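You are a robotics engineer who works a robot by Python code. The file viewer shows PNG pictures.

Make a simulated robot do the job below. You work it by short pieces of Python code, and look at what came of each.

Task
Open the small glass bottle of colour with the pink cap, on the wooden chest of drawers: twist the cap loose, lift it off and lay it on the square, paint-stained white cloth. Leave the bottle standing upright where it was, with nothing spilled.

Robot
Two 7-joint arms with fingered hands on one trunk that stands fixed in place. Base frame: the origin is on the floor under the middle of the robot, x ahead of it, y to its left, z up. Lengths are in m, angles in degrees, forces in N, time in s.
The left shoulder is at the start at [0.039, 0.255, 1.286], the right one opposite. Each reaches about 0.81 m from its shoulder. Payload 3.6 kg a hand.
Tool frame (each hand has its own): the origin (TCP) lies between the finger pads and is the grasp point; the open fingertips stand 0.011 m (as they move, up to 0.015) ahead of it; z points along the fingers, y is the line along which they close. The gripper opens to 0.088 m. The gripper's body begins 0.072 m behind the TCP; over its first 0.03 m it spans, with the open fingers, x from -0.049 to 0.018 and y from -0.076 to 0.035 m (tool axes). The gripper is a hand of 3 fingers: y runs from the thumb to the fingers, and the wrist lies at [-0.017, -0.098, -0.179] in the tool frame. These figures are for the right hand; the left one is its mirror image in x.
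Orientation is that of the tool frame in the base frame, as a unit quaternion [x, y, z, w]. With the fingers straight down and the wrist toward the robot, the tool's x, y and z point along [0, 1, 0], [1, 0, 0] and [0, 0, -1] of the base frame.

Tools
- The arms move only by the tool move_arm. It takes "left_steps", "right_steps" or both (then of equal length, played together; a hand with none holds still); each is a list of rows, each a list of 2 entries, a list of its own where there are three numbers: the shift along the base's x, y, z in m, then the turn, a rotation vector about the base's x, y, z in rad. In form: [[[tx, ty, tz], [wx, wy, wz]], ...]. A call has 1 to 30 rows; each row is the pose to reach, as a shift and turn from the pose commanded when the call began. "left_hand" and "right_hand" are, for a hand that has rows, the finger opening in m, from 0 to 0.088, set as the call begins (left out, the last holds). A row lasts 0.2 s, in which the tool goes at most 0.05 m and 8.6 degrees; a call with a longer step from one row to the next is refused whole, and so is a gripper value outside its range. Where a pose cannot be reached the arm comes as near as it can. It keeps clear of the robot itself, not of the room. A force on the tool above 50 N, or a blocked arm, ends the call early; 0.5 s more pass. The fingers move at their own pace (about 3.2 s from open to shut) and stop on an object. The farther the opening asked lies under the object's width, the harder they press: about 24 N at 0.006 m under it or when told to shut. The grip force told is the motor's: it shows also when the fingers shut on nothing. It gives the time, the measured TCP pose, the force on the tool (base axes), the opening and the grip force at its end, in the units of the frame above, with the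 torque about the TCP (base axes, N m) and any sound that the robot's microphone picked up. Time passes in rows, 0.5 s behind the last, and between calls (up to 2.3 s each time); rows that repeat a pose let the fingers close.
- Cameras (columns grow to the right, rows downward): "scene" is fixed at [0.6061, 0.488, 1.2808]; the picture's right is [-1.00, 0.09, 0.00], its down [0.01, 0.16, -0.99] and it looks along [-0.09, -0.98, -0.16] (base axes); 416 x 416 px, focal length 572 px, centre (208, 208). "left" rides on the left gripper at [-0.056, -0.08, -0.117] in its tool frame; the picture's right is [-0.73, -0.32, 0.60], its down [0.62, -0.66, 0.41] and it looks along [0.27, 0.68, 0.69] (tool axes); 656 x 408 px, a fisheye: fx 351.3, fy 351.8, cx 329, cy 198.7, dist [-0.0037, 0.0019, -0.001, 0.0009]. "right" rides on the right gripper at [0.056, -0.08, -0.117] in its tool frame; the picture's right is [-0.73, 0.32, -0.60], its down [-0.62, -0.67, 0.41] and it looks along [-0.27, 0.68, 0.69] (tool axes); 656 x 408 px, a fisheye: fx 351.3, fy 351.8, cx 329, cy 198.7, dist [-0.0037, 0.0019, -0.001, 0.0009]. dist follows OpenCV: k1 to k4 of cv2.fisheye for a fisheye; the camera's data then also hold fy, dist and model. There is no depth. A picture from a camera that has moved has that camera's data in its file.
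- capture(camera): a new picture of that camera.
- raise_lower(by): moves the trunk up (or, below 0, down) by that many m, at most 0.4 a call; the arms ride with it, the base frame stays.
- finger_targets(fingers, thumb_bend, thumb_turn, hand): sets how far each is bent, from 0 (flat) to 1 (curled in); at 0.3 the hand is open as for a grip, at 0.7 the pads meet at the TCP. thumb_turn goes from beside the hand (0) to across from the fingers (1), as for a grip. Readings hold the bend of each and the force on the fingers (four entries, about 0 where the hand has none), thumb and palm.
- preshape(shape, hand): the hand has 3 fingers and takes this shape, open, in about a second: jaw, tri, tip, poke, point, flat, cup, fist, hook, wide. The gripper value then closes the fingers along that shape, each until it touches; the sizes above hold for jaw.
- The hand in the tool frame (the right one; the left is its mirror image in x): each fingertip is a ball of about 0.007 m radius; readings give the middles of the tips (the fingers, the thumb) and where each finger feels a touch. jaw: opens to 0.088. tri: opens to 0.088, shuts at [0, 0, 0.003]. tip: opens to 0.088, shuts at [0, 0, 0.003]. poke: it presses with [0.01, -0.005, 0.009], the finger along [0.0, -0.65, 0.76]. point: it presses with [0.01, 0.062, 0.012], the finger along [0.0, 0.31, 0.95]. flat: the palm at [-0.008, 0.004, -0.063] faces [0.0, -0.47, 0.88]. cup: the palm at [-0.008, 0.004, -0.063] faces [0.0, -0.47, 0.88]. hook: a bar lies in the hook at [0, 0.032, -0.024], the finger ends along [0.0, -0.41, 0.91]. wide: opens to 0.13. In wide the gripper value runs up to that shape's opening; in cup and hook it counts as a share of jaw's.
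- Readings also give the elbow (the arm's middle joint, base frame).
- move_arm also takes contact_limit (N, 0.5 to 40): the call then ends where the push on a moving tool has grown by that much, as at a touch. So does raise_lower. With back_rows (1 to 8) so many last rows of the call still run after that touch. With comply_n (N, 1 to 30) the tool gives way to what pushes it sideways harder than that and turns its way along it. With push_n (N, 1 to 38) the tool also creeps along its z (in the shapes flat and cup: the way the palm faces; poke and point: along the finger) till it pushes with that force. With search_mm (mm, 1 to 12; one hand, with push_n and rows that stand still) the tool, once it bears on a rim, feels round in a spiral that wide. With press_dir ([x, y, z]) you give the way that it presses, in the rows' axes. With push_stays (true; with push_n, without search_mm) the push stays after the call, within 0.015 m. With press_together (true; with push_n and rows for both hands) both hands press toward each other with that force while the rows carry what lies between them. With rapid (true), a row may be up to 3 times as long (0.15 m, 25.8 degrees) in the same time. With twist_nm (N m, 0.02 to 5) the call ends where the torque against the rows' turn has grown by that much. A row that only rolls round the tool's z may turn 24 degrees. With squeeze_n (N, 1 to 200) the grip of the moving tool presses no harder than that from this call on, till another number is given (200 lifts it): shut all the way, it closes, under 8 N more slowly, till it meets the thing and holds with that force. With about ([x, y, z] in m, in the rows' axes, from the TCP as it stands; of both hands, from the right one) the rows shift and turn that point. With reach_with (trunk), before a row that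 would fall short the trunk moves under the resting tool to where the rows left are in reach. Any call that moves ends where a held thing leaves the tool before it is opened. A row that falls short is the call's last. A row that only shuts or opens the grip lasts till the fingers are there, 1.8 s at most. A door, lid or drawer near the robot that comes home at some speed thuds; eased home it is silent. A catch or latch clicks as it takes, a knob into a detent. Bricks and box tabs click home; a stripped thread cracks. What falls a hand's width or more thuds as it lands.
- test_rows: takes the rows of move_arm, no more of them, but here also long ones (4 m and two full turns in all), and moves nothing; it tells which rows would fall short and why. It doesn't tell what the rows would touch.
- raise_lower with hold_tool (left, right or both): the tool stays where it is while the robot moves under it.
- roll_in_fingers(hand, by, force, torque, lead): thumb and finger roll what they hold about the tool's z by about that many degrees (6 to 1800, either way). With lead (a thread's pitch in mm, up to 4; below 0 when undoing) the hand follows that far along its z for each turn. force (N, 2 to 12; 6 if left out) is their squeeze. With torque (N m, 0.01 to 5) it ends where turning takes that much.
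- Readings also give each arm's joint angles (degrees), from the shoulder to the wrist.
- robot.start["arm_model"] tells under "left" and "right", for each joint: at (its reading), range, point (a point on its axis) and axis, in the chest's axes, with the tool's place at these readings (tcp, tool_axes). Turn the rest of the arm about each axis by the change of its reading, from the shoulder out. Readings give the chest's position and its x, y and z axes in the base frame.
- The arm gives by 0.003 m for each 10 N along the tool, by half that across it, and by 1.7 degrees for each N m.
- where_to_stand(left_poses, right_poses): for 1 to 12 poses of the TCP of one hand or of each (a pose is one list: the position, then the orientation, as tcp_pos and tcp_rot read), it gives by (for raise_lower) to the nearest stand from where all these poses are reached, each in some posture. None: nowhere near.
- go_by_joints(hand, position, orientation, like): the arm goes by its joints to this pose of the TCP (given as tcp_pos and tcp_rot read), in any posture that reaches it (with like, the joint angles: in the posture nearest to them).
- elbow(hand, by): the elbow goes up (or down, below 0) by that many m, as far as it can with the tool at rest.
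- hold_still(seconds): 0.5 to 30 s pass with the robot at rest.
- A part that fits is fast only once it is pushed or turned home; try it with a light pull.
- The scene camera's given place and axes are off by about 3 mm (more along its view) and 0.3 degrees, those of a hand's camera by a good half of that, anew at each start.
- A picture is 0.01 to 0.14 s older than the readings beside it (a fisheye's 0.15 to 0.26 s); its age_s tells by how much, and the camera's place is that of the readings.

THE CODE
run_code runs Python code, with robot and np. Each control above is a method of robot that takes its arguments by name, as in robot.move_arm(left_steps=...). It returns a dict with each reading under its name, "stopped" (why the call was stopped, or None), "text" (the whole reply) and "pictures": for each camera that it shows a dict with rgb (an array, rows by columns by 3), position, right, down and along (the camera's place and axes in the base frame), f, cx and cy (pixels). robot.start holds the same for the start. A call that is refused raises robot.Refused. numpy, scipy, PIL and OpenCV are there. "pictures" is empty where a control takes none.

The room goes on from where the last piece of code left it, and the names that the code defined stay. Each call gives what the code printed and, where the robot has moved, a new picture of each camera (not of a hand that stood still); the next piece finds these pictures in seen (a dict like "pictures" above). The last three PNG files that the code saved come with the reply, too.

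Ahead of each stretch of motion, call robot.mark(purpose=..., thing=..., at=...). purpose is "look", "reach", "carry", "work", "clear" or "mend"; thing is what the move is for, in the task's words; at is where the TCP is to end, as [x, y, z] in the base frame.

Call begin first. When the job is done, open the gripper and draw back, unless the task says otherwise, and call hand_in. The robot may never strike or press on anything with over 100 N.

Request:
begin()

```text
The code runs in /workdir/runs/start0.
time: 0.0
left_tcp_pos: [0.4059, -0.0818, 1.286]
left_tcp_rot: [0.707, 0.707, 0.0, -0.002]
left_force: [-0.5, 0.2, 0.5]
left_moment: [0.01, 0.0, -0.03]
left_grip_width: 0.0876
left_grip_force: 0.0
left_shape: jaw
left_bend: [0.3, 0.3, 0.97]
left_finger forces: [0.0, 0.1, 0.0, 0.1, 0.1, 0.1]
left_fingertips: [[-0.0096, 0.0507, 0.0032], [0.0095, 0.0508, 0.0031], [-0.0001, -0.0507, 0.0013]]
left_joint angles: [103.2, -5.0, -66.1, 94.0, 62.5, -115.4, 87.1]
left_elbow: [0.3422, 0.2025, 1.3556]
right_tcp_pos: [0.328, -0.3907, 1.1032]
right_tcp_rot: [0.707, 0.707, 0.0, -0.001]
right_force: [0.3, -0.4, -0.4]
right_moment: [0.02, -0.01, 0.0]
right_grip_width: 0.0876
right_grip_force: 0.1
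right_shape: jaw
right_bend: [0.3, 0.3, 0.97]
right_finger forces: [0.0, 0.0, 0.0, 0.0, 0.1, 0.1]
right_fingertips: [[0.0098, 0.0506, 0.0032], [-0.0094, 0.0513, 0.0027], [-0.0008, -0.0511, 0.0007]]
right_joint angles: [-22.0, 61.6, 38.8, 144.1, 61.4, -86.0, 32.7]
right_elbow: [0.0016, -0.5372, 1.1564]
trunk travel left (down, up): [-0.429, 0.328]
chest position: [0.0209, -0.002, 1.2862]
chest axes: [[0.9987, -0.0001, -0.0513], [0.0002, 1.0, 0.0015], [0.0513, -0.0015, 0.9987]]
at 0 s; pictures: scene, right, left
```

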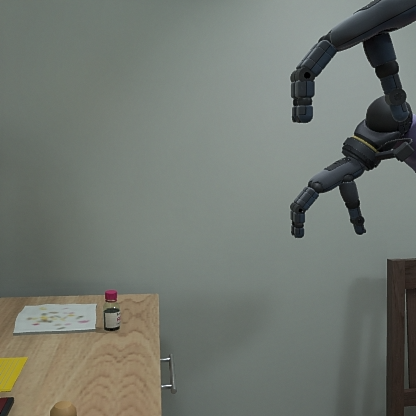

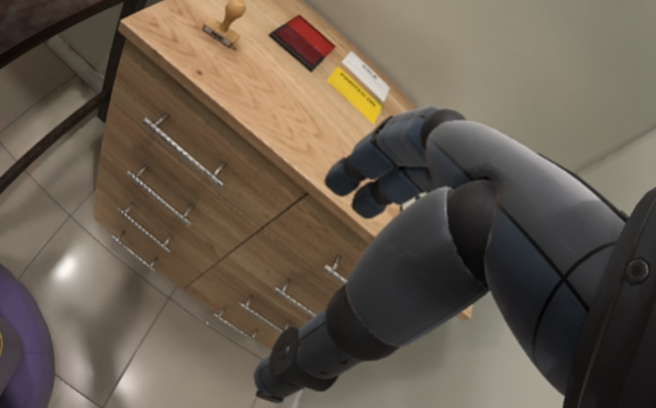

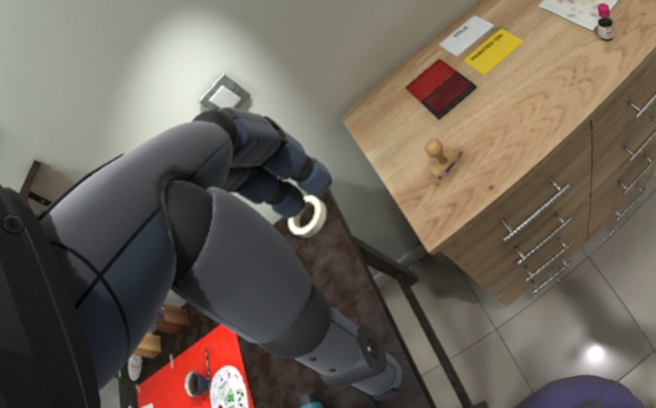

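```python
from PIL import Image
import json
S=robot.start
print(S.keys())
for k,v in S['pictures'].items():
    print(k,{a:(b if a!='rgb' else b.shape) for a,b in v.items()})
print(json.dumps(S['arm_model'],default=lambda o:o.tolist()))
def crop(p,box,s,name):
    im=Image.fromarray(p['rgb'] if isinstance(p,dict) else p).crop(box)
    im=im.resize((im.width*s,im.height*s),Image.BICUBIC); im.save(name)
P=S['pictures']
crop(P['scene'],(0,270,180,416),6,'a.png')
crop(P['left'],(520,0,656,80),8,'b.png')
crop(P['right'],(300,130,500,330),5,'c.png')
```

```text
dict_keys(['stopped', 'text', 'time', 'left_tcp_pos', 'left_tcp_rot', 'left_force', 'left_moment', 'left_grip_width', 'left_grip_force', 'left_shape', 'left_bend', 'left_finger forces', 'left_fingertips', 'left_joint angles', 'left_elbow', 'right_tcp_pos', 'right_tcp_rot', 'right_force', 'right_moment', 'right_grip_width', 'right_grip_force', 'right_shape', 'right_bend', 'right_finger forces', 'right_fingertips', 'right_joint angles', 'right_elbow', 'trunk travel left (down, up)', 'chest position', 'chest axes', 'pictures', 'arm_model'])
scene {'position': array([0.6061, 0.488 , 1.2808]), 'right': array([-0.9961,  0.0887,  0.    ]), 'down': array([ 0.014 ,  0.1567, -0.9876]), 'along': array([-0.0876, -0.9837, -0.1573]), 'f': 571.5, 'cx': 208.0, 'cy': 208.0, 'age_s': 0.037, 'rgb': (416, 416, 3)}
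right {'position': array([ 0.2486, -0.3333,  1.2186]), 'right': array([ 0.3198, -0.7353,  0.5975]), 'down': array([-0.6657, -0.6231, -0.4105]), 'along': array([ 0.6741, -0.2666, -0.6888]), 'f': 351.3, 'cx': 329.0, 'cy': 198.7, 'fy': 351.8, 'dist': array([-0.0037,  0.0019, -0.001 ,  0.0009]), 'model': 'fisheye', 'age_s': 0.22, 'rgb': (408, 656, 3)}
left {'position': array([ 0.3256, -0.1392,  1.4029]), 'right': array([-0.3183, -0.7339, -0.6001]), 'down': array([-0.6653,  0.6239, -0.4101]), 'along': array([ 0.6753,  0.2686, -0.6868]), 'f': 351.3, 'cx': 329.0, 'cy': 198.7, 'fy': 351.8, 'dist': array([-0.0037,  0.0019, -0.001 ,  0.0009]), 'model': 'fisheye', 'age_s': 0.179, 'rgb': (408, 656, 3)}
{"left": {"at": [103.2, -5.02, -66.14, 94.03, 62.46, -115.38, 87.07], "range": [[-66.0, 170.0], [-23.0, 147.0], [-147.0, 147.0], [2.0, 144.0], [-164.0, 164.0], [-115.0, 115.0], [-172.0, 172.0]], "point": [[0.0172, 0.1885, 0.0005], [0.0172, 0.2565, 0.0003], [0.1079, 0.2484, 0.0219], [0.3146, 0.2028, 0.083], [0.3204, 0.1152, 0.1236], [0.2737, -0.0614, 0.194], [0.309, -0.0614, 0.1519]], "axis": [[-0.0001, -1.0, 0.0015], [-0.2305, 0.0015, 0.9731], [-0.9693, 0.0872, -0.2298], [0.1763, -0.4044, -0.8974], [0.2388, 0.9021, -0.3595], [-0.7652, -0.0531, -0.6416], [-0.6425, 0.0004, 0.7663]], "slides": [false, false, false, false, false, false, false], "tcp": [0.3807, -0.0783, 0.0204], "tool_axes": [[-0.0013, 1.0, -0.0016], [0.9986, 0.0013, 0.0519], [0.052, -0.0015, -0.9986]]}, "right": {"at": [-22.02, 61.62, 38.79, 144.12, 61.38, -86.04, 32.66], "range": [[-66.0, 170.0], [-23.0, 147.0], [-147.0, 147.0], [2.0, 144.0], [-164.0, 164.0], [-115.0, 115.0], [-172.0, 172.0]], "point": [[0.0171, -0.1847, 0.001], [0.0171, -0.2527, 0.0011], [0.0005, -0.3351, -0.0401], [-0.0111, -0.5361, -0.1297], [0.0712,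 -0.5085, -0.0872], [0.2059, -0.4029, 0.008], [0.2413, -0.403, -0.0341]], "axis": [[-0.0001, -1.0, 0.0015], [-0.9279, 0.0006, 0.3729], [-0.1774, -0.8804, -0.4398], [-0.3255, -0.3692, 0.8705], [0.688, 0.539, 0.4859], [0.4135, -0.8414, 0.348], [0.6425, -0.0012, -0.7663]], "slides": [false, false, false, false, false, false, false], "tcp": [0.3129, -0.3864, -0.1657], "tool_axes": [[0.0, 1.0, -0.0016], [0.9986, 0.0, 0.052], [0.052, -0.0016, -0.9986]]}}
at 0 s; pictures: a.png, b.png, c.png
```

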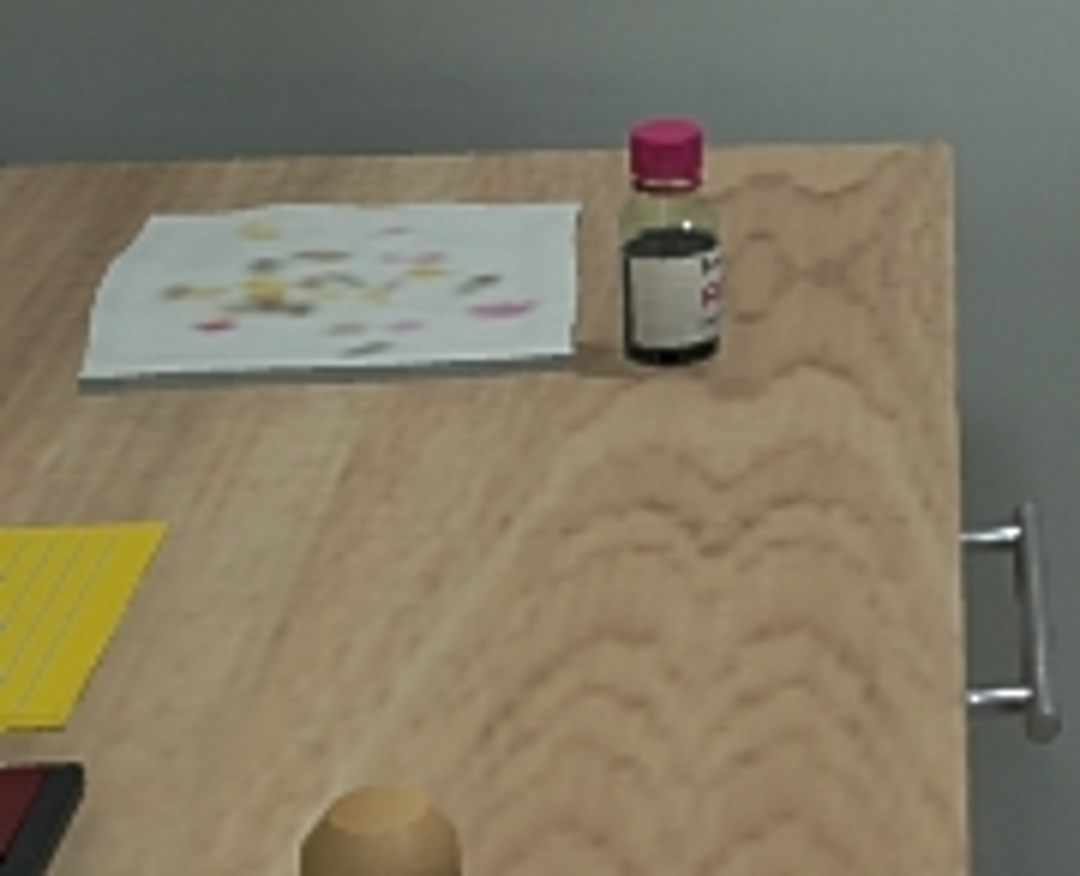

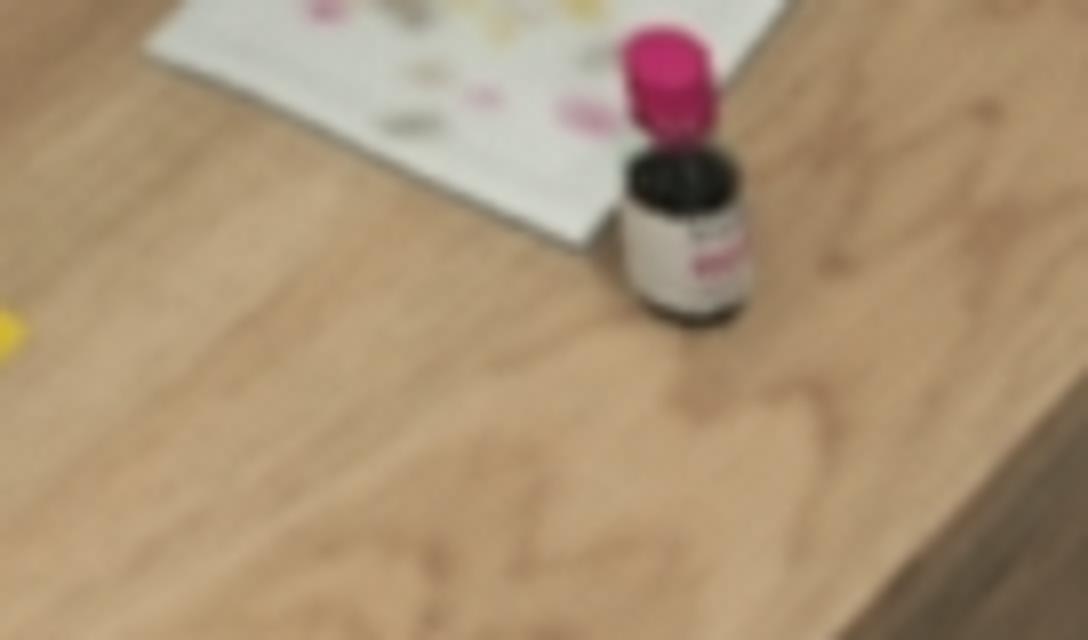

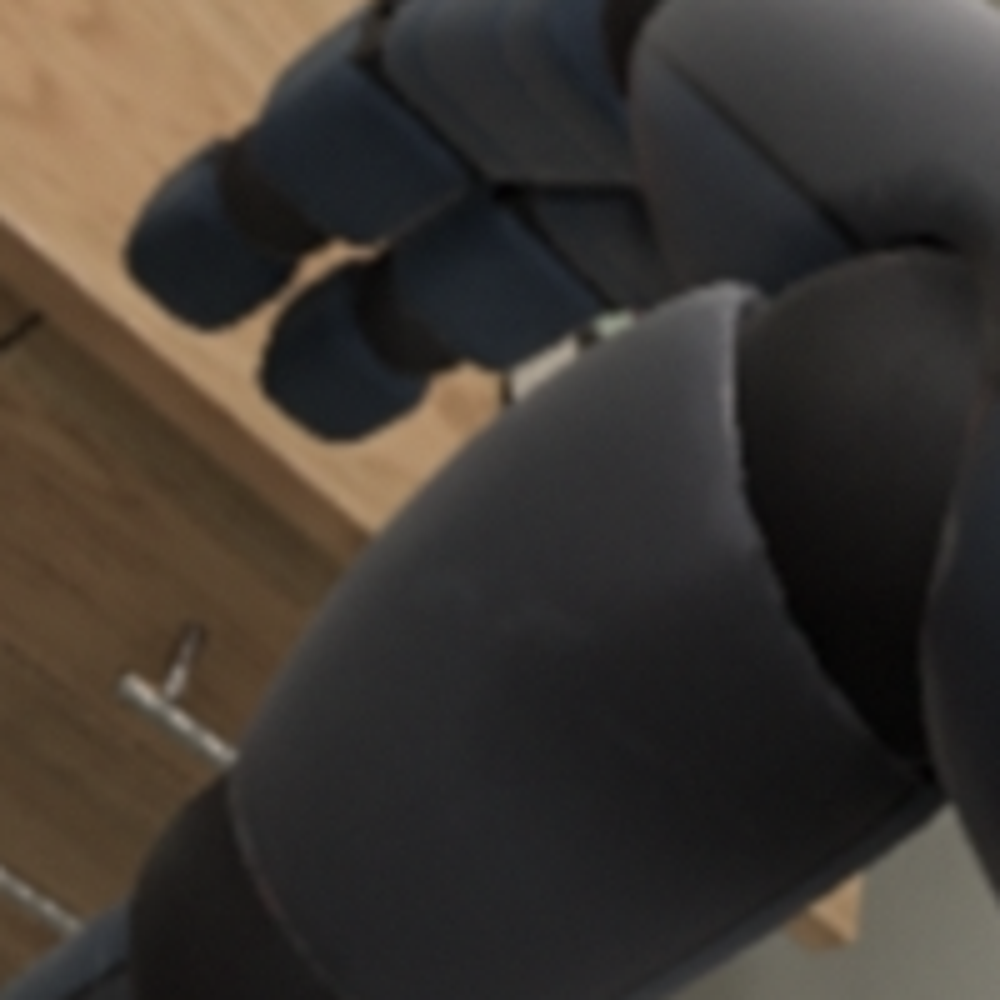

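```python
import cv2
from scipy.spatial.transform import Rotation as Rot
def ray(p,u,v):
    # u,v in continuous px coordinates (pixel centre = index+0.5?) 
    if p.get('model')=='fisheye':
        K=np.array([[p['f'],0,p['cx']],[0,p['fy'],p['cy']],[0,0,1]])
        xy=cv2.fisheye.undistortPoints(np.array([[[u,v]]],float),K,np.array(p['dist'],float))[0,0]
    else:
        xy=np.array([(u-p['cx'])/p['f'],(v-p['cy'])/p['f']])
    d=xy[0]*np.array(p['right'])+xy[1]*np.array(p['down'])+np.array(p['along'])
    return np.array(p['position']),d/np.linalg.norm(d)
def proj(p,X):
    X=np.atleast_2d(X)-np.array(p['position'])
    c=np.stack([X@np.array(p['right']),X@np.array(p['down']),X@np.array(p['along'])],1)
    if p.get('model')=='fisheye':
        r=np.hypot(c[:,0],c[:,1]); th=np.arctan2(r,c[:,2]); k=p['dist']
        td=th*(1+k[0]*th**2+k[1]*th**4+k[2]*th**6+k[3]*th**8)
        return np.stack([p['cx']+p['f']*td*c[:,0]/r,p['cy']+p['fy']*td*c[:,1]/r],1)
    return np.stack([p['cx']+p['f']*c[:,0]/c[:,2],p['cy']+p['f']*c[:,1]/c[:,2]],1)
def tri(*rs):
    A=np.zeros((3,3));b=np.zeros(3)
    for o,d in rs:
        M=np.eye(3)-np.outer(d,d);A+=M;b+=M@o
    X=np.linalg.solve(A,b)
    return X,[round(float(np.linalg.norm(np.cross(X-o,d))),4) for o,d in rs]
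def onz(r,z):
    o,d=r;return o+d*(z-o[2])/d[2]
np.set_printoptions(precision=4,suppress=True)
sc=lambda x,y:ray(P['scene'],x/6,270+y/6)
lf=lambda x,y:ray(P['left'],520+x/8,y/8)
print('cap top',tri(sc(666,128),lf(665,56)))
print('cloth near-left corner',tri(sc(574,354),lf(585,245)))
print('cloth far-left corner',tri(sc(80,379),lf(143,47)))
print('stamp top',tri(sc(380,808),ray(P['left'],434,146)))
print('foot',tri(sc(672,352),lf(695,295)))
print('yellow',tri(sc(168,521),lf(28,330)))
crop(P['left'],(400,0,656,260),4,'b.png')
crop(P['right'],(110,0,430,220),3,'c.png')
```

```text
cap top (array([ 0.7003, -0.6191,  0.9384]), [0.0008, 0.0008])
cloth near-left corner (array([ 0.7322, -0.6131,  0.8636]), [0.0005, 0.0005])
cloth far-left corner (array([ 0.8905, -0.604 ,  0.865 ]), [0.0008, 0.0008])
stamp top (array([ 0.722 , -0.1725,  0.9344]), [0.0022, 0.0022])
foot (array([ 0.7002, -0.6202,  0.8601]), [0.0011, 0.0011])
yellow (array([ 0.8376, -0.4902,  0.8632]), [0.0, 0.0])
at 0 s; pictures: b.png, c.png
```

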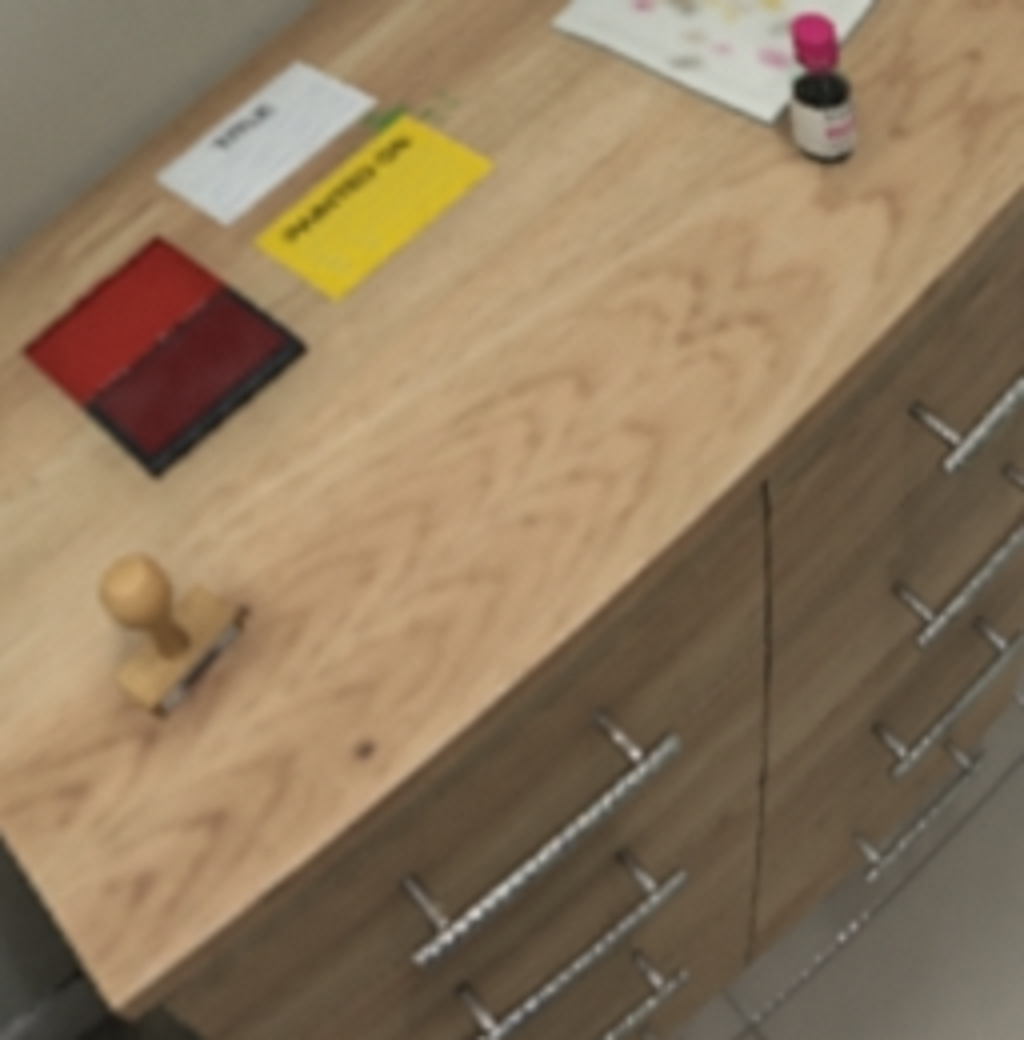

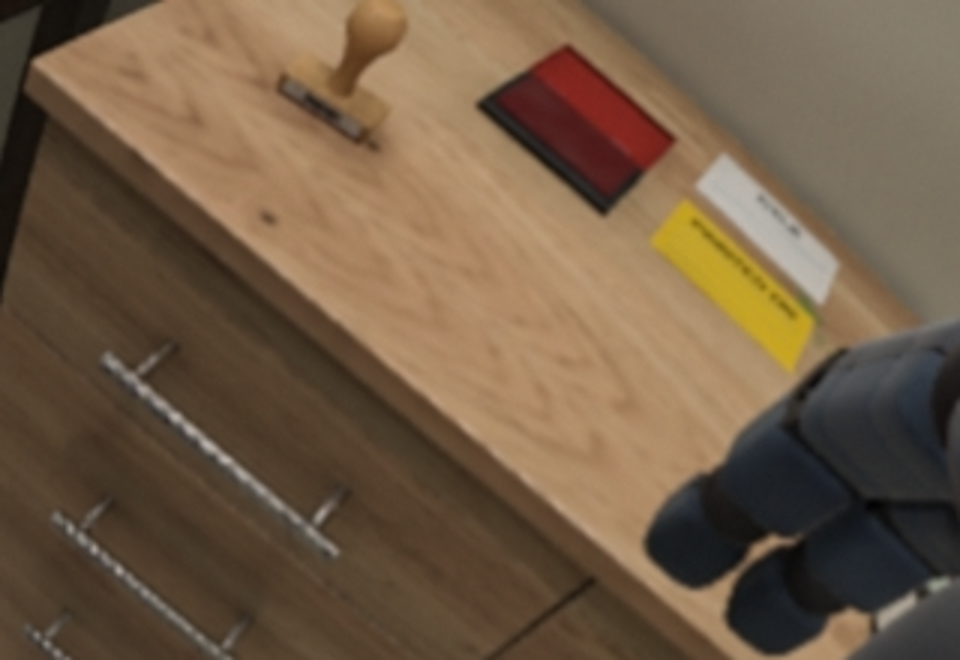

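```python
ZT=0.861
for n,pt in dict(c1=(574,354),c2=(80,379),c3=(152,215),c4=(581,205)).items(): print(n,onz(sc(*pt),0.865))
for n,pt in dict(e1=(948,143),e2=(970,870)).items(): print(n,onz(sc(*pt),ZT))
print('corner',onz(ray(P['left'],400+120/4,1008/4),ZT), onz(ray(P['right'],110+33/3,63/3),ZT), onz(ray(P['left'],343,120),ZT))
print(tri(ray(P['left'],400+120/4,1008/4),ray(P['right'],110+33/3,63/3)))
R0=Rot.from_matrix(np.array([[0,1,0],[1,0,0],[0,0,-1]]).T)
def down(yaw): return Rot.from_euler('z',yaw,degrees=True)*R0
def pose(p,R): return list(map(float,p))+list(map(float,R.as_quat()))
for yaw in (-90,-60,-30,0,30,60):
    r=robot.where_to_stand(right_poses=[pose([0.70,-0.62,0.93],down(yaw))])
    print('R cap',yaw,r['text'])
for yaw in (-60,-30,0):
    r=robot.where_to_stand(right_poses=[pose([0.80,-0.68,0.88],down(yaw))])
    print('R cloth',yaw,r['text'])
for yaw in (-90,-60,-30):
    r=robot.where_to_stand(left_poses=[pose([0.70,-0.62,0.93],down(yaw))])
    print('L cap',yaw,r['text'])
print(r)
```

```text
c1 [ 0.7322 -0.6105  0.865 ]
c2 [ 0.8896 -0.6022  0.865 ]
c3 [ 0.9032 -0.7672  0.865 ]
c4 [ 0.7456 -0.7647  0.865 ]
e1 [ 0.6084 -0.8415  0.861 ]
e2 [ 0.6047 -0.2734  0.861 ]
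corner [ 0.6028 -0.0531  0.861 ] [ 0.6004 -0.0529  0.861 ] [ 1.0395 -0.0543  0.861 ]
(array([ 0.6024, -0.0524,  0.86  ]), [0.001, 0.001])
R cap -90 by: None
R cap -60 by: None
R cap -30 by: None
R cap 0 by: None
R cap 30 by: None
R cap 60 by: None
R cloth -60 by: None
R cloth -30 by: None
R cloth 0 by: None
L cap -90 by: None
L cap -60 by: None
L cap -30 by: None
{'stopped': None, 'text': 'by: None', 'by': None, 'pictures': {}}
at 0 s; pictures: scene
```

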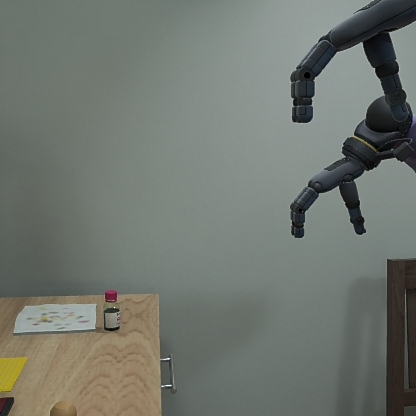

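```python
import time
def lean(yaw,tilt): # fingers lean forward (away) by tilt
    return Rot.from_euler('z',yaw,degrees=True)*Rot.from_euler('y',-tilt,degrees=True)*R0
print(lean(0,60).as_matrix())
t0=time.time()
for z in (0.6,0.8,0.93,1.1,1.3):
    out=[]
    for x in (0.6,0.7,0.8,0.85,0.9,0.95,1.0,1.05,1.1):
        r=robot.where_to_stand(right_poses=[pose([x,-0.255,z],lean(0,61))])
        out.append((x,r['by']))
    print(z,out,time.time()-t0)
```

```text
[[ 0.     0.5    0.866]
 [ 1.     0.     0.   ]
 [ 0.     0.866 -0.5  ]]
0.6 [(0.6, -0.3), (0.7, -0.4), (0.8, -0.4), (0.85, -0.4), (0.9, None), (0.95, None), (1.0, None), (1.05, None), (1.1, None)] 1.0418272018432617
0.8 [(0.6, -0.2), (0.7, -0.3), (0.8, -0.4), (0.85, -0.4), (0.9, -0.4), (0.95, -0.4), (1.0, None), (1.05, None), (1.1, None)] 2.1176095008850098
0.93 [(0.6, -0.1), (0.7, -0.2), (0.8, -0.3), (0.85, -0.4), (0.9, -0.4), (0.95, -0.4), (1.0, None), (1.05, None), (1.1, None)] 3.21061635017395
1.1 [(0.6, 0.0), (0.7, -0.1), (0.8, -0.3), (0.85, -0.4), (0.9, -0.4), (0.95, None), (1.0, None), (1.05, None), (1.1, None)] 4.308438062667847
1.3 [(0.6, 0.0), (0.7, 0.0), (0.8, -0.1), (0.85, None), (0.9, None), (0.95, None), (1.0, None), (1.05, None), (1.1, None)] 5.383723497390747
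at 0 s; pictures: scene
```

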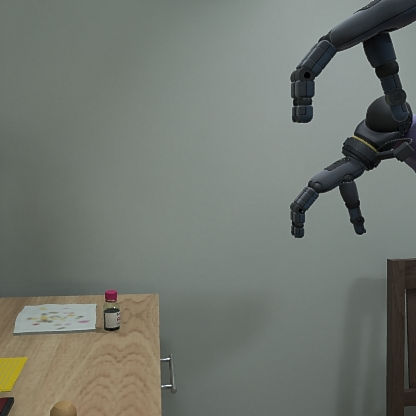

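```python
def ws(hand,*ps):
    return robot.where_to_stand(**{hand+'_poses':[pose(p,R) for p,R in ps]})['by']
for name,p in dict(cap=[0.70,-0.62,0.93],body=[0.70,-0.62,0.89],clothnear=[0.775,-0.65,0.88],clothmid=[0.815,-0.685,0.88]).items():
    print(name)
    for tilt in (0,10,20,30,45,60,75,90):
        print('  tilt',tilt,[(yaw,ws('right',(p,lean(yaw,tilt)))) for yaw in (-75,-55,-35,-15,5,25,45)])
for x in (0.95,0.96,0.97,0.98,0.99):
    print(x,[(z,ws('right',([x,-0.255,z],lean(0,61)))) for z in (0.75,0.8,0.85,0.9,0.95,1.0)])
```

```text
cap
  tilt 0 [(-75, None), (-55, None), (-35, None), (-15, None), (5, None), (25, None), (45, None)]
  tilt 10 [(-75, -0.4), (-55, -0.4), (-35, -0.4), (-15, -0.4), (5, None), (25, None), (45, None)]
  tilt 20 [(-75, -0.4), (-55, -0.4), (-35, -0.4), (-15, -0.4), (5, -0.4), (25, None), (45, None)]
  tilt 30 [(-75, -0.4), (-55, -0.4), (-35, -0.4), (-15, -0.4), (5, -0.4), (25, None), (45, None)]
  tilt 45 [(-75, -0.4), (-55, -0.3), (-35, -0.3), (-15, -0.4), (5, -0.4), (25, None), (45, None)]
  tilt 60 [(-75, -0.4), (-55, -0.3), (-35, -0.3), (-15, -0.4), (5, -0.4), (25, None), (45, None)]
  tilt 75 [(-75, -0.4), (-55, -0.4), (-35, -0.3), (-15, -0.4), (5, -0.4), (25, None), (45, None)]
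  tilt 90 [(-75, -0.4), (-55, -0.4), (-35, -0.4), (-15, -0.4), (5, -0.4), (25, None), (45, None)]
body
  tilt 0 [(-75, None), (-55, -0.4), (-35, -0.4), (-15, None), (5, None), (25, None), (45, None)]
  tilt 10 [(-75, -0.4), (-55, -0.4), (-35, -0.4), (-15, -0.4), (5, None), (25, None), (45, None)]
  tilt 20 [(-75, -0.4), (-55, -0.4), (-35, -0.4), (-15, -0.4), (5, -0.4), (25, None), (45, None)]
  tilt 30 [(-75, -0.4), (-55, -0.4), (-35, -0.4), (-15, -0.4), (5, -0.4), (25, None), (45, None)]
  tilt 45 [(-75, -0.4), (-55, -0.4), (-35, -0.3), (-15, -0.4), (5, -0.4), (25, None), (45, None)]
  tilt 60 [(-75, -0.4), (-55, -0.4), (-35, -0.3), (-15, -0.4), (5, -0.4), (25, None), (45, None)]
  tilt 75 [(-75, -0.4), (-55, -0.4), (-35, -0.4), (-15, -0.4), (5, -0.4), (25, None), (45, None)]
  tilt 90 [(-75, -0.4), (-55, -0.4), (-35, -0.4), (-15, -0.4), (5, -0.4), (25, None), (45, None)]
clothnear
  tilt 0 [(-75, None), (-55, None), (-35, None), (-15, None), (5, None), (25, None), (45, None)]
  tilt 10 [(-75, None), (-55, None), (-35, None), (-15, None), (5, None), (25, None), (45, None)]
  tilt 20 [(-75, None), (-55, None), (-35, -0.4), (-15, None), (5, None), (25, None), (45, None)]
  tilt 30 [(-75, None), (-55, -0.4), (-35, -0.4), (-15, -0.4), (5, None), (25, None), (45, None)]
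  tilt 45 [(-75, -0.4), (-55, -0.4), (-35, -0.4), (-15, -0.4), (5, None), (25, None), (45, None)]
  tilt 60 [(-75, -0.4), (-55, -0.4), (-35, -0.4), (-15, -0.4), (5, None), (25, None), (45, None)]
  tilt 75 [(-75, -0.4), (-55, -0.4), (-35, -0.4), (-15, -0.4), (5, None), (25, None), (45, None)]
  tilt 90 [(-75, None), (-55, -0.4), (-35, -0.4), (-15, -0.4), (5, None), (25, None), (45, None)]
clothmid
  tilt 0 [(-75, None), (-55, None), (-35, None), (-15, None), (5, None), (25, None), (45, None)]
  tilt 10 [(-75, None), (-55, None), (-35, None), (-15, None), (5, None), (25, None), (45, None)]
  tilt 20 [(-75, None), (-55, None), (-35, None), (-15, None), (5, None), (25, None), (45, None)]
  tilt 30 [(-75, None), (-55, None), (-35, None), (-15, None), (5, None), (25, None), (45, None)]
  tilt 45 [(-75, None), (-55, None), (-35, -0.4), (-15, None), (5, None), (25, None), (45, None)]
  tilt 60 [(-75, None), (-55, -0.4), (-35, -0.4), (-15, None), (5, None), (25, None), (45, None)]
  tilt 75 [(-75, None), (-55, None), (-35, -0.4), (-15, None), (5, None), (25, None), (45, None)]
  tilt 90 [(-75, None), (-55, None), (-35, None), (-15, None), (5, None), (25, None), (45, None)]
0.95 [(0.75, None), (0.8, -0.4), (0.85, -0.4), (0.9, -0.4), (0.95, -0.4), (1.0, None)]
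0.96 [(0.75, None), (0.8, None), (0.85, -0.4), (0.9, -0.4), (0.95, None), (1.0, None)]
0.97 [(0.75, None), (0.8, None), (0.85, None), (0.9, None), (0.95, None), (1.0, None)]
0.98 [(0.75, None), (0.8, None), (0.85, None), (0.9, None), (0.95, None), (1.0, None)]
0.99 [(0.75, None), (0.8, None), (0.85, None), (0.9, None), (0.95, None), (1.0, None)]
at 0 s; pictures: scene
```

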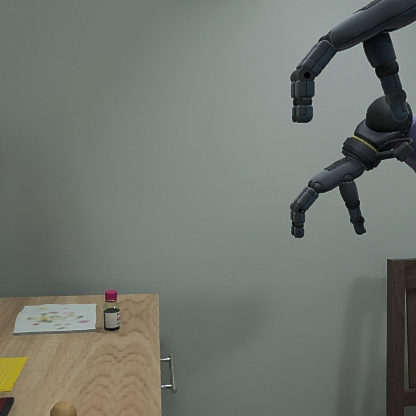

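```python
def onx(r,x):
    o,d=r;return o+d*(x-o[0])/d[0]
def ony(r,y):
    o,d=r;return o+d*(y-o[1])/d[1]
print('wall corner',onx(ray(P['right'],600,158),1.05),onx(ray(P['right'],650,137),1.05))
print('floor/wall',onz(ray(P['right'],292,398),0))
for y in (-0.7,-0.8,-0.9,-1.0,-1.1,-1.2): print('chair top',ony(ray(P['scene'],388,260),y))
for z in (0.72,0.76,0.8):
    print(z,[onz(ray(P['left'],*uv),z) for uv in [(330,190),(415,400),(307,215),(225,325),(230,390),(195,385),(310,403),(150,345),(170,320)]])
crop(P['left'],(100,150,500,408),3,'a.png')
crop(P['right'],(0,0,330,408),3,'b.png')
im=P['scene']['rgb'].astype(float); im=(255*(im/255)**0.6).astype(np.uint8)
crop(im,(216,216,416,416),5,'c.png')
```

```text
wall corner [ 1.05   -0.9948  1.1874] [ 1.05   -1.0176  1.3489]
floor/wall [ 0.4992 -1.0219  0.    ]
chair top [ 0.1013 -0.7     0.9689]
chair top [ 0.0588 -0.8     0.9427]
chair top [ 0.0163 -0.9     0.9164]
chair top [-0.0262 -1.      0.8902]
chair top [-0.0687 -1.1     0.8639]
chair top [-0.1112 -1.2     0.8377]
0.72 [array([1.0211, 0.1136, 0.72  ]), array([0.4139, 0.1475, 0.72  ]), array([1.0046, 0.212 , 0.72  ]), array([0.8677, 0.6389, 0.72  ]), array([0.6564, 0.678 , 0.72  ]), array([0.7359, 0.8599, 0.72  ]), array([0.5165, 0.3983, 0.72  ]), array([1.0252, 1.1728, 0.72  ]), array([1.0578, 0.9789, 0.72  ])]
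0.76 [array([0.9803, 0.0988, 0.76  ]), array([0.4087, 0.1307, 0.76  ]), array([0.9648, 0.1914, 0.76  ]), array([0.836 , 0.5933, 0.76  ]), array([0.6371, 0.6302, 0.76  ]), array([0.7119, 0.8014, 0.76  ]), array([0.5053, 0.3668, 0.76  ]), array([0.9842, 1.0959, 0.76  ]), array([1.0149, 0.9134, 0.76  ])]
0.8 [array([0.9396, 0.0839, 0.8   ]), array([0.4036, 0.1139, 0.8   ]), array([0.9251, 0.1708, 0.8   ]), array([0.8042, 0.5478, 0.8   ]), array([0.6177, 0.5823, 0.8   ]), array([0.6878, 0.7429, 0.8   ]), array([0.4941, 0.3354, 0.8   ]), array([0.9432, 1.0191, 0.8   ]), array([0.972 , 0.8479, 0.8   ])]
at 0 s; pictures: a.png, b.png, c.png
```

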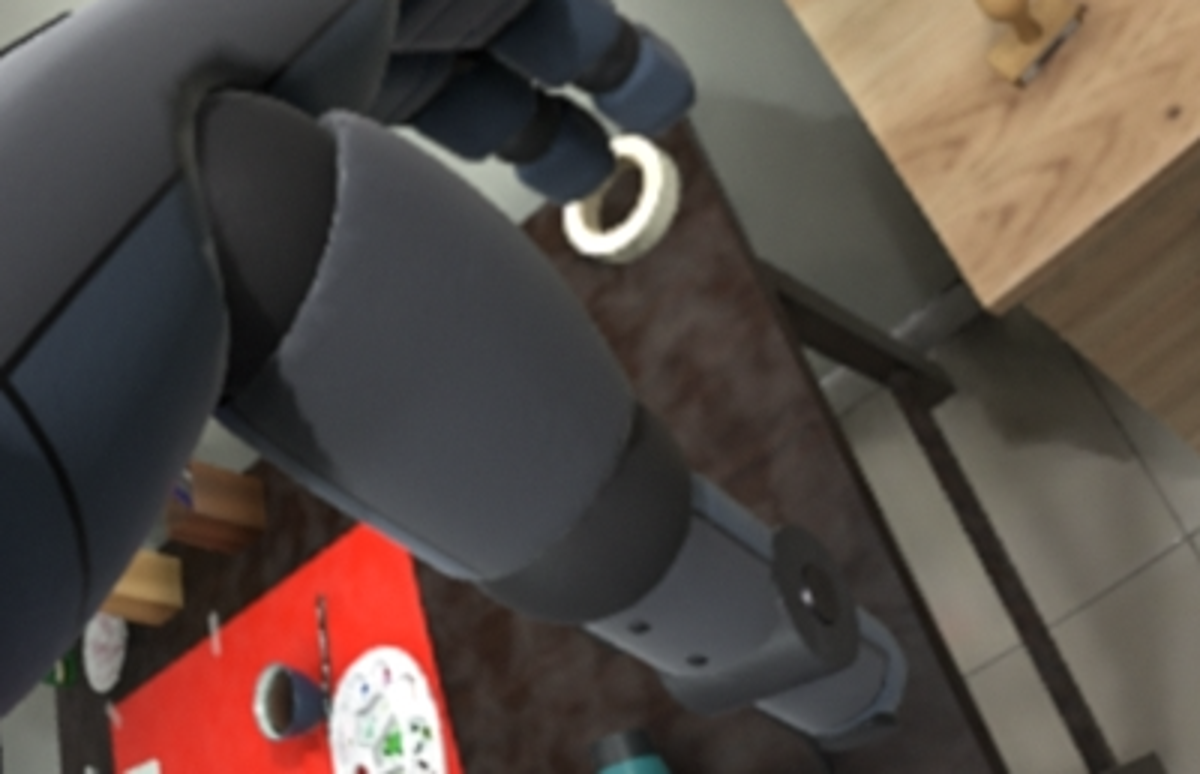

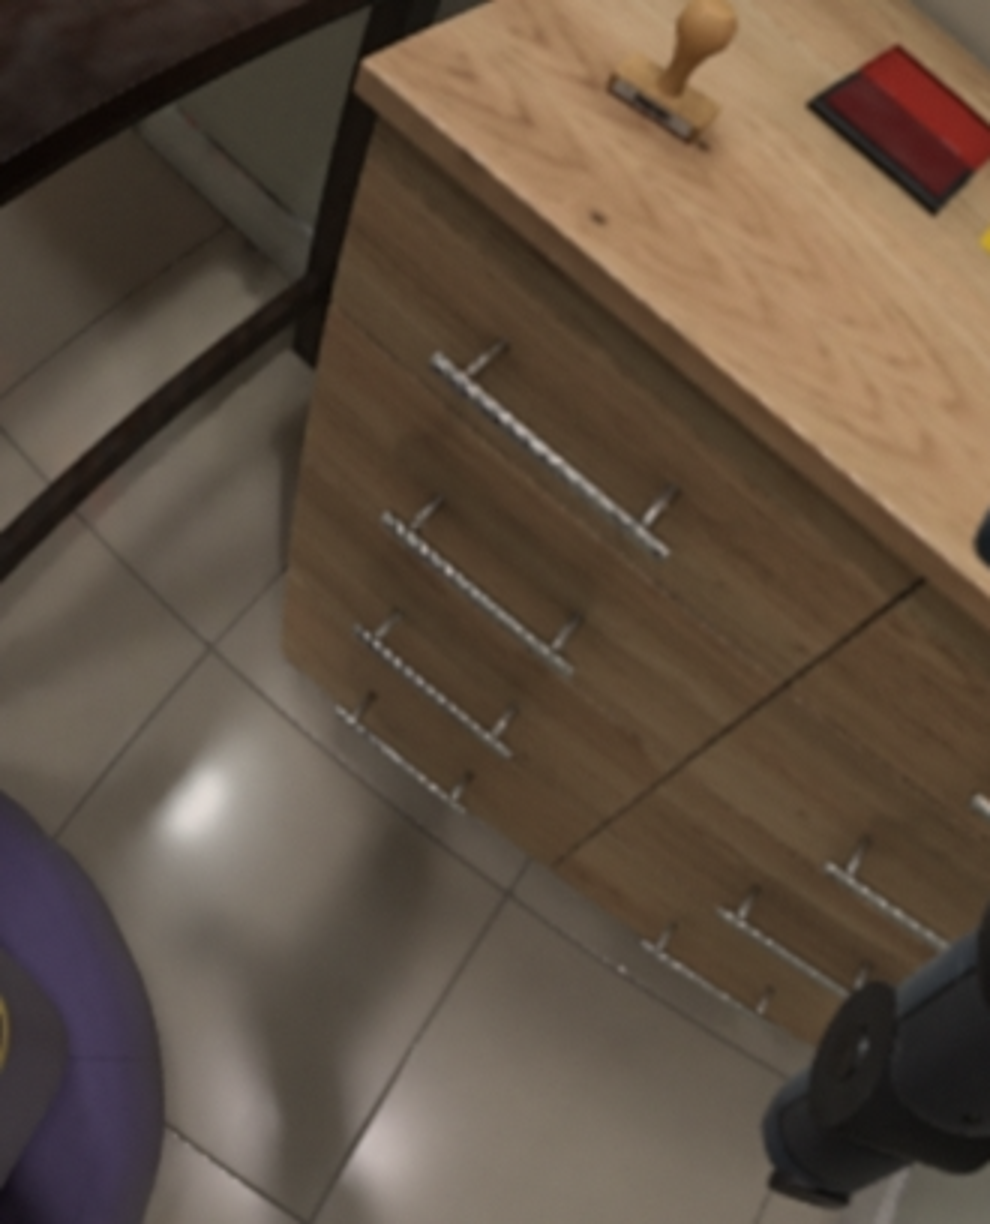

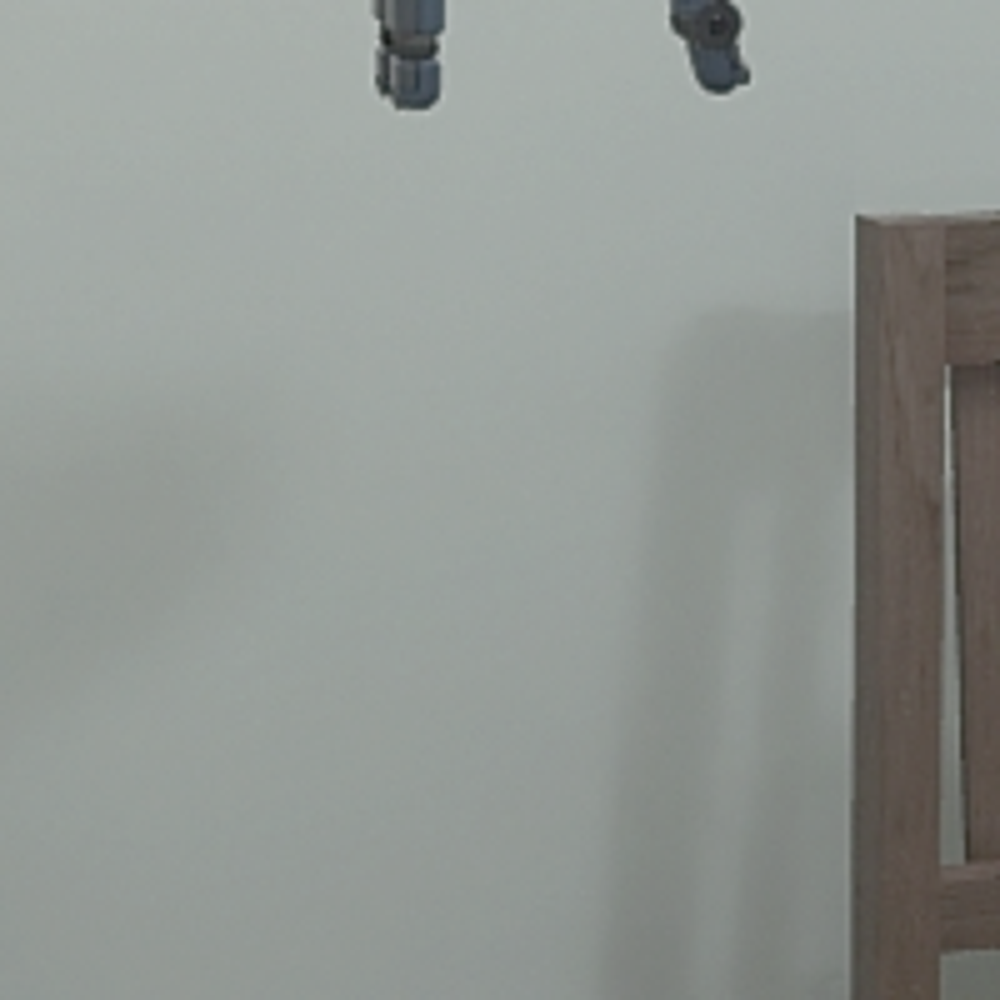

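```python
def side(hand,yaw,phi):
    # tool z at azimuth yaw, pitched phi below level, closing line level, index side up
    a,f=np.radians(yaw),np.radians(phi)
    z=np.array([np.cos(a)*np.cos(f),np.sin(a)*np.cos(f),-np.sin(f)])
    y=np.array([np.sin(a),-np.cos(a),0.]) * (1 if hand=='right' else -1)
    return Rot.from_matrix(np.stack([np.cross(y,z),y,z],1))
print(side('left',-77,28).as_matrix())
for x in (0.64,0.66):
  for y in (-0.10,-0.22,-0.26,-0.28,-0.30,-0.32,-0.35):
    print(x,y,[(yaw,ws('left',([x,y,0.889],side('left',yaw,28)))) for yaw in (-130,-115,-100,-85,-70,-55)])
for y in (-0.25,-0.3):
    print(y,[(yaw,ws('right',([0.65,y,0.933],down(yaw)))) for yaw in range(-140,141,20)])
print([(yaw,ws('right',([0.70,-0.62,0.889],side('right',yaw,28)))) for yaw in range(-60,61,15)])
print('leg',onz(ray(P['left'],478,405),0),onz(ray(P['left'],413,280),0))
print('stamp base',[onz(ray(P['left'],400+u/4,v/4),z) for u,v,z in [(243,620,0.861),(163,715,0.861),(115,675,0.88),(200,587,0.88)]])
```

```text
[[-0.1056  0.9744  0.1986]
 [ 0.4574  0.225  -0.8603]
 [-0.8829  0.     -0.4695]]
0.64 -0.1 [(-130, -0.4), (-115, -0.4), (-100, -0.3), (-85, -0.3), (-70, -0.2), (-55, -0.2)]
0.64 -0.22 [(-130, -0.4), (-115, -0.4), (-100, -0.4), (-85, -0.4), (-70, -0.4), (-55, -0.4)]
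0.64 -0.26 [(-130, None), (-115, -0.4), (-100, -0.4), (-85, -0.4), (-70, -0.4), (-55, -0.4)]
0.64 -0.28 [(-130, None), (-115, -0.4), (-100, -0.4), (-85, -0.4), (-70, -0.4), (-55, None)]
0.64 -0.3 [(-130, None), (-115, -0.4), (-100, -0.4), (-85, -0.4), (-70, -0.4), (-55, None)]
0.64 -0.32 [(-130, None), (-115, None), (-100, -0.4), (-85, -0.4), (-70, None), (-55, None)]
0.64 -0.35 [(-130, None), (-115, None), (-100, None), (-85, None), (-70, None), (-55, None)]
0.66 -0.1 [(-130, -0.4), (-115, -0.4), (-100, -0.4), (-85, -0.3), (-70, -0.3), (-55, -0.3)]
0.66 -0.22 [(-130, None), (-115, -0.4), (-100, -0.4), (-85, -0.4), (-70, -0.4), (-55, -0.4)]
0.66 -0.26 [(-130, None), (-115, -0.4), (-100, -0.4), (-85, -0.4), (-70, -0.4), (-55, -0.4)]
0.66 -0.28 [(-130, None), (-115, None), (-100, -0.4), (-85, -0.4), (-70, -0.4), (-55, None)]
0.66 -0.3 [(-130, None), (-115, None), (-100, -0.4), (-85, -0.4), (-70, -0.4), (-55, None)]
0.66 -0.32 [(-130, None), (-115, None), (-100, -0.4), (-85, -0.4), (-70, None), (-55, None)]
0.66 -0.35 [(-130, None), (-115, None), (-100, None), (-85, None), (-70, None), (-55, None)]
-0.25 [(-140, None), (-120, -0.3), (-100, -0.4), (-80, -0.4), (-60, -0.3), (-40, -0.2), (-20, -0.2), (0, -0.2), (20, -0.2), (40, -0.3), (60, -0.4), (80, -0.4), (100, -0.4), (120, None), (140, None)]
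-0.3 [(-140, None), (-120, -0.4), (-100, -0.4), (-80, -0.4), (-60, -0.3), (-40, -0.2), (-20, -0.2), (0, -0.2), (20, -0.2), (40, -0.3), (60, -0.4), (80, -0.4), (100, -0.4), (120, None), (140, None)]
[(-60, -0.4), (-45, -0.4), (-30, -0.4), (-15, -0.3), (0, -0.3), (15, -0.4), (30, -0.4), (45, -0.4), (60, None)]
leg [0.3611 0.2248 0.    ] [0.981  0.2153 0.    ]
stamp base [array([ 0.7217, -0.2039,  0.861 ]), array([ 0.7094, -0.1456,  0.861 ]), array([ 0.7309, -0.1398,  0.88  ]), array([ 0.7384, -0.1975,  0.88  ])]
at 0 s; pictures: scene
```

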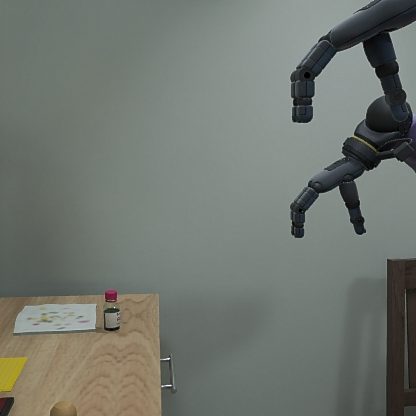

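```python
def yz_int(r1,r2):
    A=np.array([r1[1][1:],-r2[1][1:]]).T; t=np.linalg.solve(A,r2[0][1:]-r1[0][1:]); return r1[0]+t[0]*r1[1], r2[0]+t[1]*r2[1]
print(yz_int(ray(P['left'],100+990/3,150+770/3),ray(P['right'],1,165/3)))
print(yz_int(ray(P['left'],100+690/3,150+125/3),ray(P['right'],300/3,3)))
AM=S['arm_model']
def chestT(r): return np.array(r['chest position']),np.array(r['chest axes']).T
def fk(hand,q,ch):
    m=AM[hand]; R=np.eye(3); t=np.zeros(3); pts=[]
    for i in range(7):
        p=np.array(m['point'][i]); a=np.array(m['axis'][i]); a=a/np.linalg.norm(a)
        pts.append(R@p+t)
        Ri=Rot.from_rotvec(a*np.radians(q[i]-m['at'][i])).as_matrix()
        t=R@(p-Ri@p)+t; R=R@Ri
    tcp=R@np.array(m['tcp'])+t; A=R@np.array(m['tool_axes']).T
    c,C=ch
    return c+C@tcp, C@A, np.array([c+C@p for p in pts])
for h in ('left','right'):
    print(fk(h,S[h+'_joint angles'],chestT(S)))
from scipy.optimize import least_squares
def ik(hand,p,R,q0,ch,w=0.002):
    rg=np.array(AM[hand]['range']); q0=np.clip(q0,rg[:,0]+.1,rg[:,1]-.1)
    def f(q):
        t,A,_=fk(hand,q,ch)
        return np.r_[(t-p)*10,(Rot.from_matrix(A)*R.inv()).as_rotvec(),w*np.radians(q-q0)]
    s=least_squares(f,q0,bounds=(rg[:,0],rg[:,1]))
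    return s.x,np.linalg.norm(s.fun[:3])/10,np.degrees(np.linalg.norm(s.fun[3:6]))
cur={h:(np.array(S[h+'_tcp_pos']),Rot.from_quat(S[h+'_tcp_rot'])) for h in ('left','right')}
def rows_to(hand,p,R,n,frm=None):
    p0,Ra=frm or cur[hand]; w=(R*Ra.inv()).as_rotvec(); out=[]
    for i in range(1,n+1):
        s=i/n; s=0.5*s+0.5*(3*s*s-2*s**3)
        out.append([((np.array(p)-p0)*s).tolist(),(w*s).tolist()])
    return out
Lpre=(np.array([0.56,-0.12,1.02]),side('left',-82,28))
Rpre=(np.array([0.58,-0.545,1.02]),down(-35))
print(np.degrees((Lpre[1]*cur['left'][1].inv()).magnitude()))
print(robot.test_rows(left_steps=rows_to('left',*Lpre,14),right_steps=rows_to('right',*Rpre,14))['text'])
for h,T in (('left',Lpre),('right',Rpre)):
    q=np.array(S[h+'_joint angles'])
    for d,w in rows_to(h,*T,14):
        q,e,ea=ik(h,cur[h][0]+d,Rot.from_rotvec(w)*cur[h][1],q,chestT(S))
    print(h,q,e,ea,fk(h,q,chestT(S))[2][[3,5]])
```

```text
(array([0.3846, 0.1161, 0.7427]), array([0.4774, 0.1161, 0.7427]))
(array([0.9834, 0.1038, 0.7522]), array([0.7079, 0.1038, 0.7522]))
(array([ 0.4022, -0.0802,  1.2871]), array([[-0.0022,  1.    , -0.0002],
       [ 1.    ,  0.0022, -0.0007],
       [-0.0007, -0.0003, -1.    ]]), array([[ 0.0381,  0.1865,  1.2861],
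       [ 0.0381,  0.2545,  1.286 ],
       [ 0.1298,  0.2464,  1.3029],
       [ 0.3394,  0.2008,  1.3533],
       [ 0.3473,  0.1131,  1.3935],
       [ 0.3044, -0.0635,  1.4661],
       [ 0.3375, -0.0635,  1.4222]]))
(array([ 0.325 , -0.3881,  1.1042]), array([[ 0.0008,  1.    ,  0.0015],
       [ 1.    , -0.0009,  0.0012],
       [ 0.0013,  0.0015, -1.    ]]), array([[ 0.038 , -0.1867,  1.286 ],
       [ 0.038 , -0.2547,  1.286 ],
       [ 0.0193, -0.337 ,  1.2456],
       [ 0.0031, -0.5379,  1.1563],
       [ 0.0874, -0.5104,  1.1946],
       [ 0.2269, -0.4051,  1.2831],
       [ 0.2601, -0.4051,  1.2392]]))
62.63501385075723
every row is in reach
left fingertips at the last pose, as now bent (base frame): [[0.61, -0.119, 1.028], [0.609, -0.11, 1.011], [0.508, -0.127, 1.02]]
right fingertips at the last pose, as now bent (base frame): [[0.626, -0.564, 1.018], [0.615, -0.58, 1.018], [0.537, -0.514, 1.02]]
left [ 51.9928   8.3407 -68.1917  78.9415  11.8712 -32.1256 111.2866] 2.6599312850879187e-08 4.3994560016705215e-05 [[0.2817 0.273  1.0899]
 [0.44   0.0306 1.0892]]
right [ 45.8728  47.5911 -21.6745  70.8062  30.2468 -73.6689  34.9236] 3.732156852034029e-08 2.972126856133004e-05 [[ 0.2069 -0.4778  1.145 ]
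 [ 0.4902 -0.5026  1.199 ]]
at 0 s; pictures: scene
```

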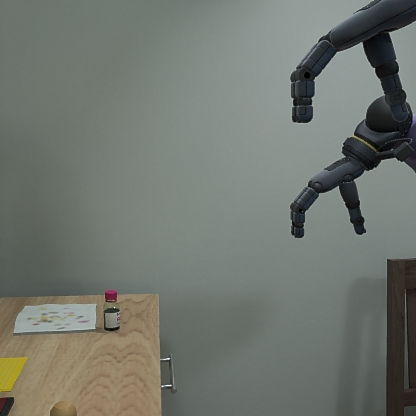

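```python
last=S
def show(r,hands=('left','right')):
    global last
    last=r
    print('t',r['time'],'stopped',r['stopped'],'chest',r['chest position'],r['chest axes'][0],r['trunk travel left (down, up)'])
    for h in hands:
        print(' ',h,r[h+'_tcp_pos'],r[h+'_tcp_rot'],'F',r[h+'_force'],'M',r[h+'_moment'],'w',r[h+'_grip_width'],'gf',r[h+'_grip_force'],'ff',r[h+'_finger forces'],'\n     q',r[h+'_joint angles'],'elbow',r[h+'_elbow'],'tips',r[h+'_fingertips'])
    ex={k:v for k,v in r.items() if k not in S}
    if ex: print('  extra',ex)
Lpre=(np.array([0.605,-0.16,1.02]),side('left',-85,28))
Rpre=(np.array([0.59,-0.55,1.02]),down(-35))
L=rows_to('left',*Lpre,13);Rr=rows_to('right',*Rpre,13)
print(robot.test_rows(left_steps=L,right_steps=Rr)['text'])
robot.mark(purpose='reach',thing='pink cap of the small glass bottle',at=[0.70,-0.62,0.933])
r=robot.move_arm(left_steps=L,right_steps=Rr,left_hand=0.07,right_hand=0.06); show(r)
cur['left']=Lpre;cur['right']=Rpre
P1=r['pictures']
r=robot.raise_lower(by=-0.3,hold_tool='both'); show(r)
```

```text
every row is in reach
left fingertips at the last pose, as now bent (base frame): [[0.655, -0.162, 1.028], [0.654, -0.152, 1.011], [0.553, -0.164, 1.02]]
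right fingertips at the last pose, as now bent (base frame): [[0.636, -0.569, 1.018], [0.625, -0.585, 1.018], [0.547, -0.519, 1.02]]
t 3.9 stopped None chest [0.0228, -0.0014, 1.2869] [0.9986, 0.0001, -0.0523] [-0.429, 0.328]
  left [0.6025, -0.1594, 1.0217] [0.577, 0.634, -0.348, 0.38] F [0.9, 0.7, 0.3] M [0.03, 0.02, 0.01] w 0.07 gf 0.1 ff [0.1, 0.0, 0.1, 0.1, 0.0, 0.0] 
     q [61.6, -0.5, -75.1, 58.9, 22.7, -21.2, 108.2] elbow [0.3061, 0.2243, 1.1325] tips [[-0.01, 0.0418, 0.0029], [0.0094, 0.0417, 0.0032], [0.0002, -0.0431, 0.0032]]
  right [0.5891, -0.5488, 1.0208] [0.886, 0.463, -0.002, 0.0] F [-0.1, -0.4, 0.3] M [0.02, -0.01, 0.0] w 0.0626 gf 0.0 ff [0.0, 0.0, 0.0, 0.1, 0.0, 0.0] 
     q [48.1, 48.1, -24.3, 69.1, 31.5, -72.8, 35.0] elbow [0.212, -0.482, 1.155] tips [[0.0098, 0.0377, 0.0042], [-0.01, 0.037, 0.0048], [-0.0006, -0.0389, 0.0033]]
  extra {"left joints allow a turn about the tool's z of": [50.0, -70.0], "right joints allow a turn about the tool's z of": [70.0, -60.0]}
t 9.5 stopped None chest [0.1239, -0.0017, 0.9857] [0.9505, 0.0004, -0.3106] [-0.129, 0.628]
  left [0.6027, -0.1596, 1.0221] [0.577, 0.634, -0.348, 0.38] F [-0.4, 0.2, -0.5] M [-0.02, 0.0, 0.02] w 0.07 gf 0.0 ff [0.1, 0.1, 0.0, 0.0, 0.0, 0.1] 
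     q [100.8, 4.0, -61.1, 95.6, 40.0, -66.2, 114.1] elbow [0.4504, 0.2534, 0.9565] tips [[-0.01, 0.0418, 0.0029], [0.0094, 0.0417, 0.0032], [0.0002, -0.0431, 0.0032]]
  right [0.59, -0.5484, 1.0207] [0.886, 0.463, -0.002, 0.0] F [0.0, -0.6, 0.3] M [-0.02, -0.01, 0.01] w 0.0626 gf 0.0 ff [0.1, 0.0, 0.0, 0.1, 0.0, 0.1] 
     q [96.1, 55.6, -20.6, 82.6, 38.0, -115.5, 25.2] elbow [0.3259, -0.5061, 0.9713] tips [[0.0098, 0.0377, 0.0042], [-0.01, 0.037, 0.0048], [-0.0006, -0.0389, 0.0033]]
at 10 s; pictures: scene, right, left
```

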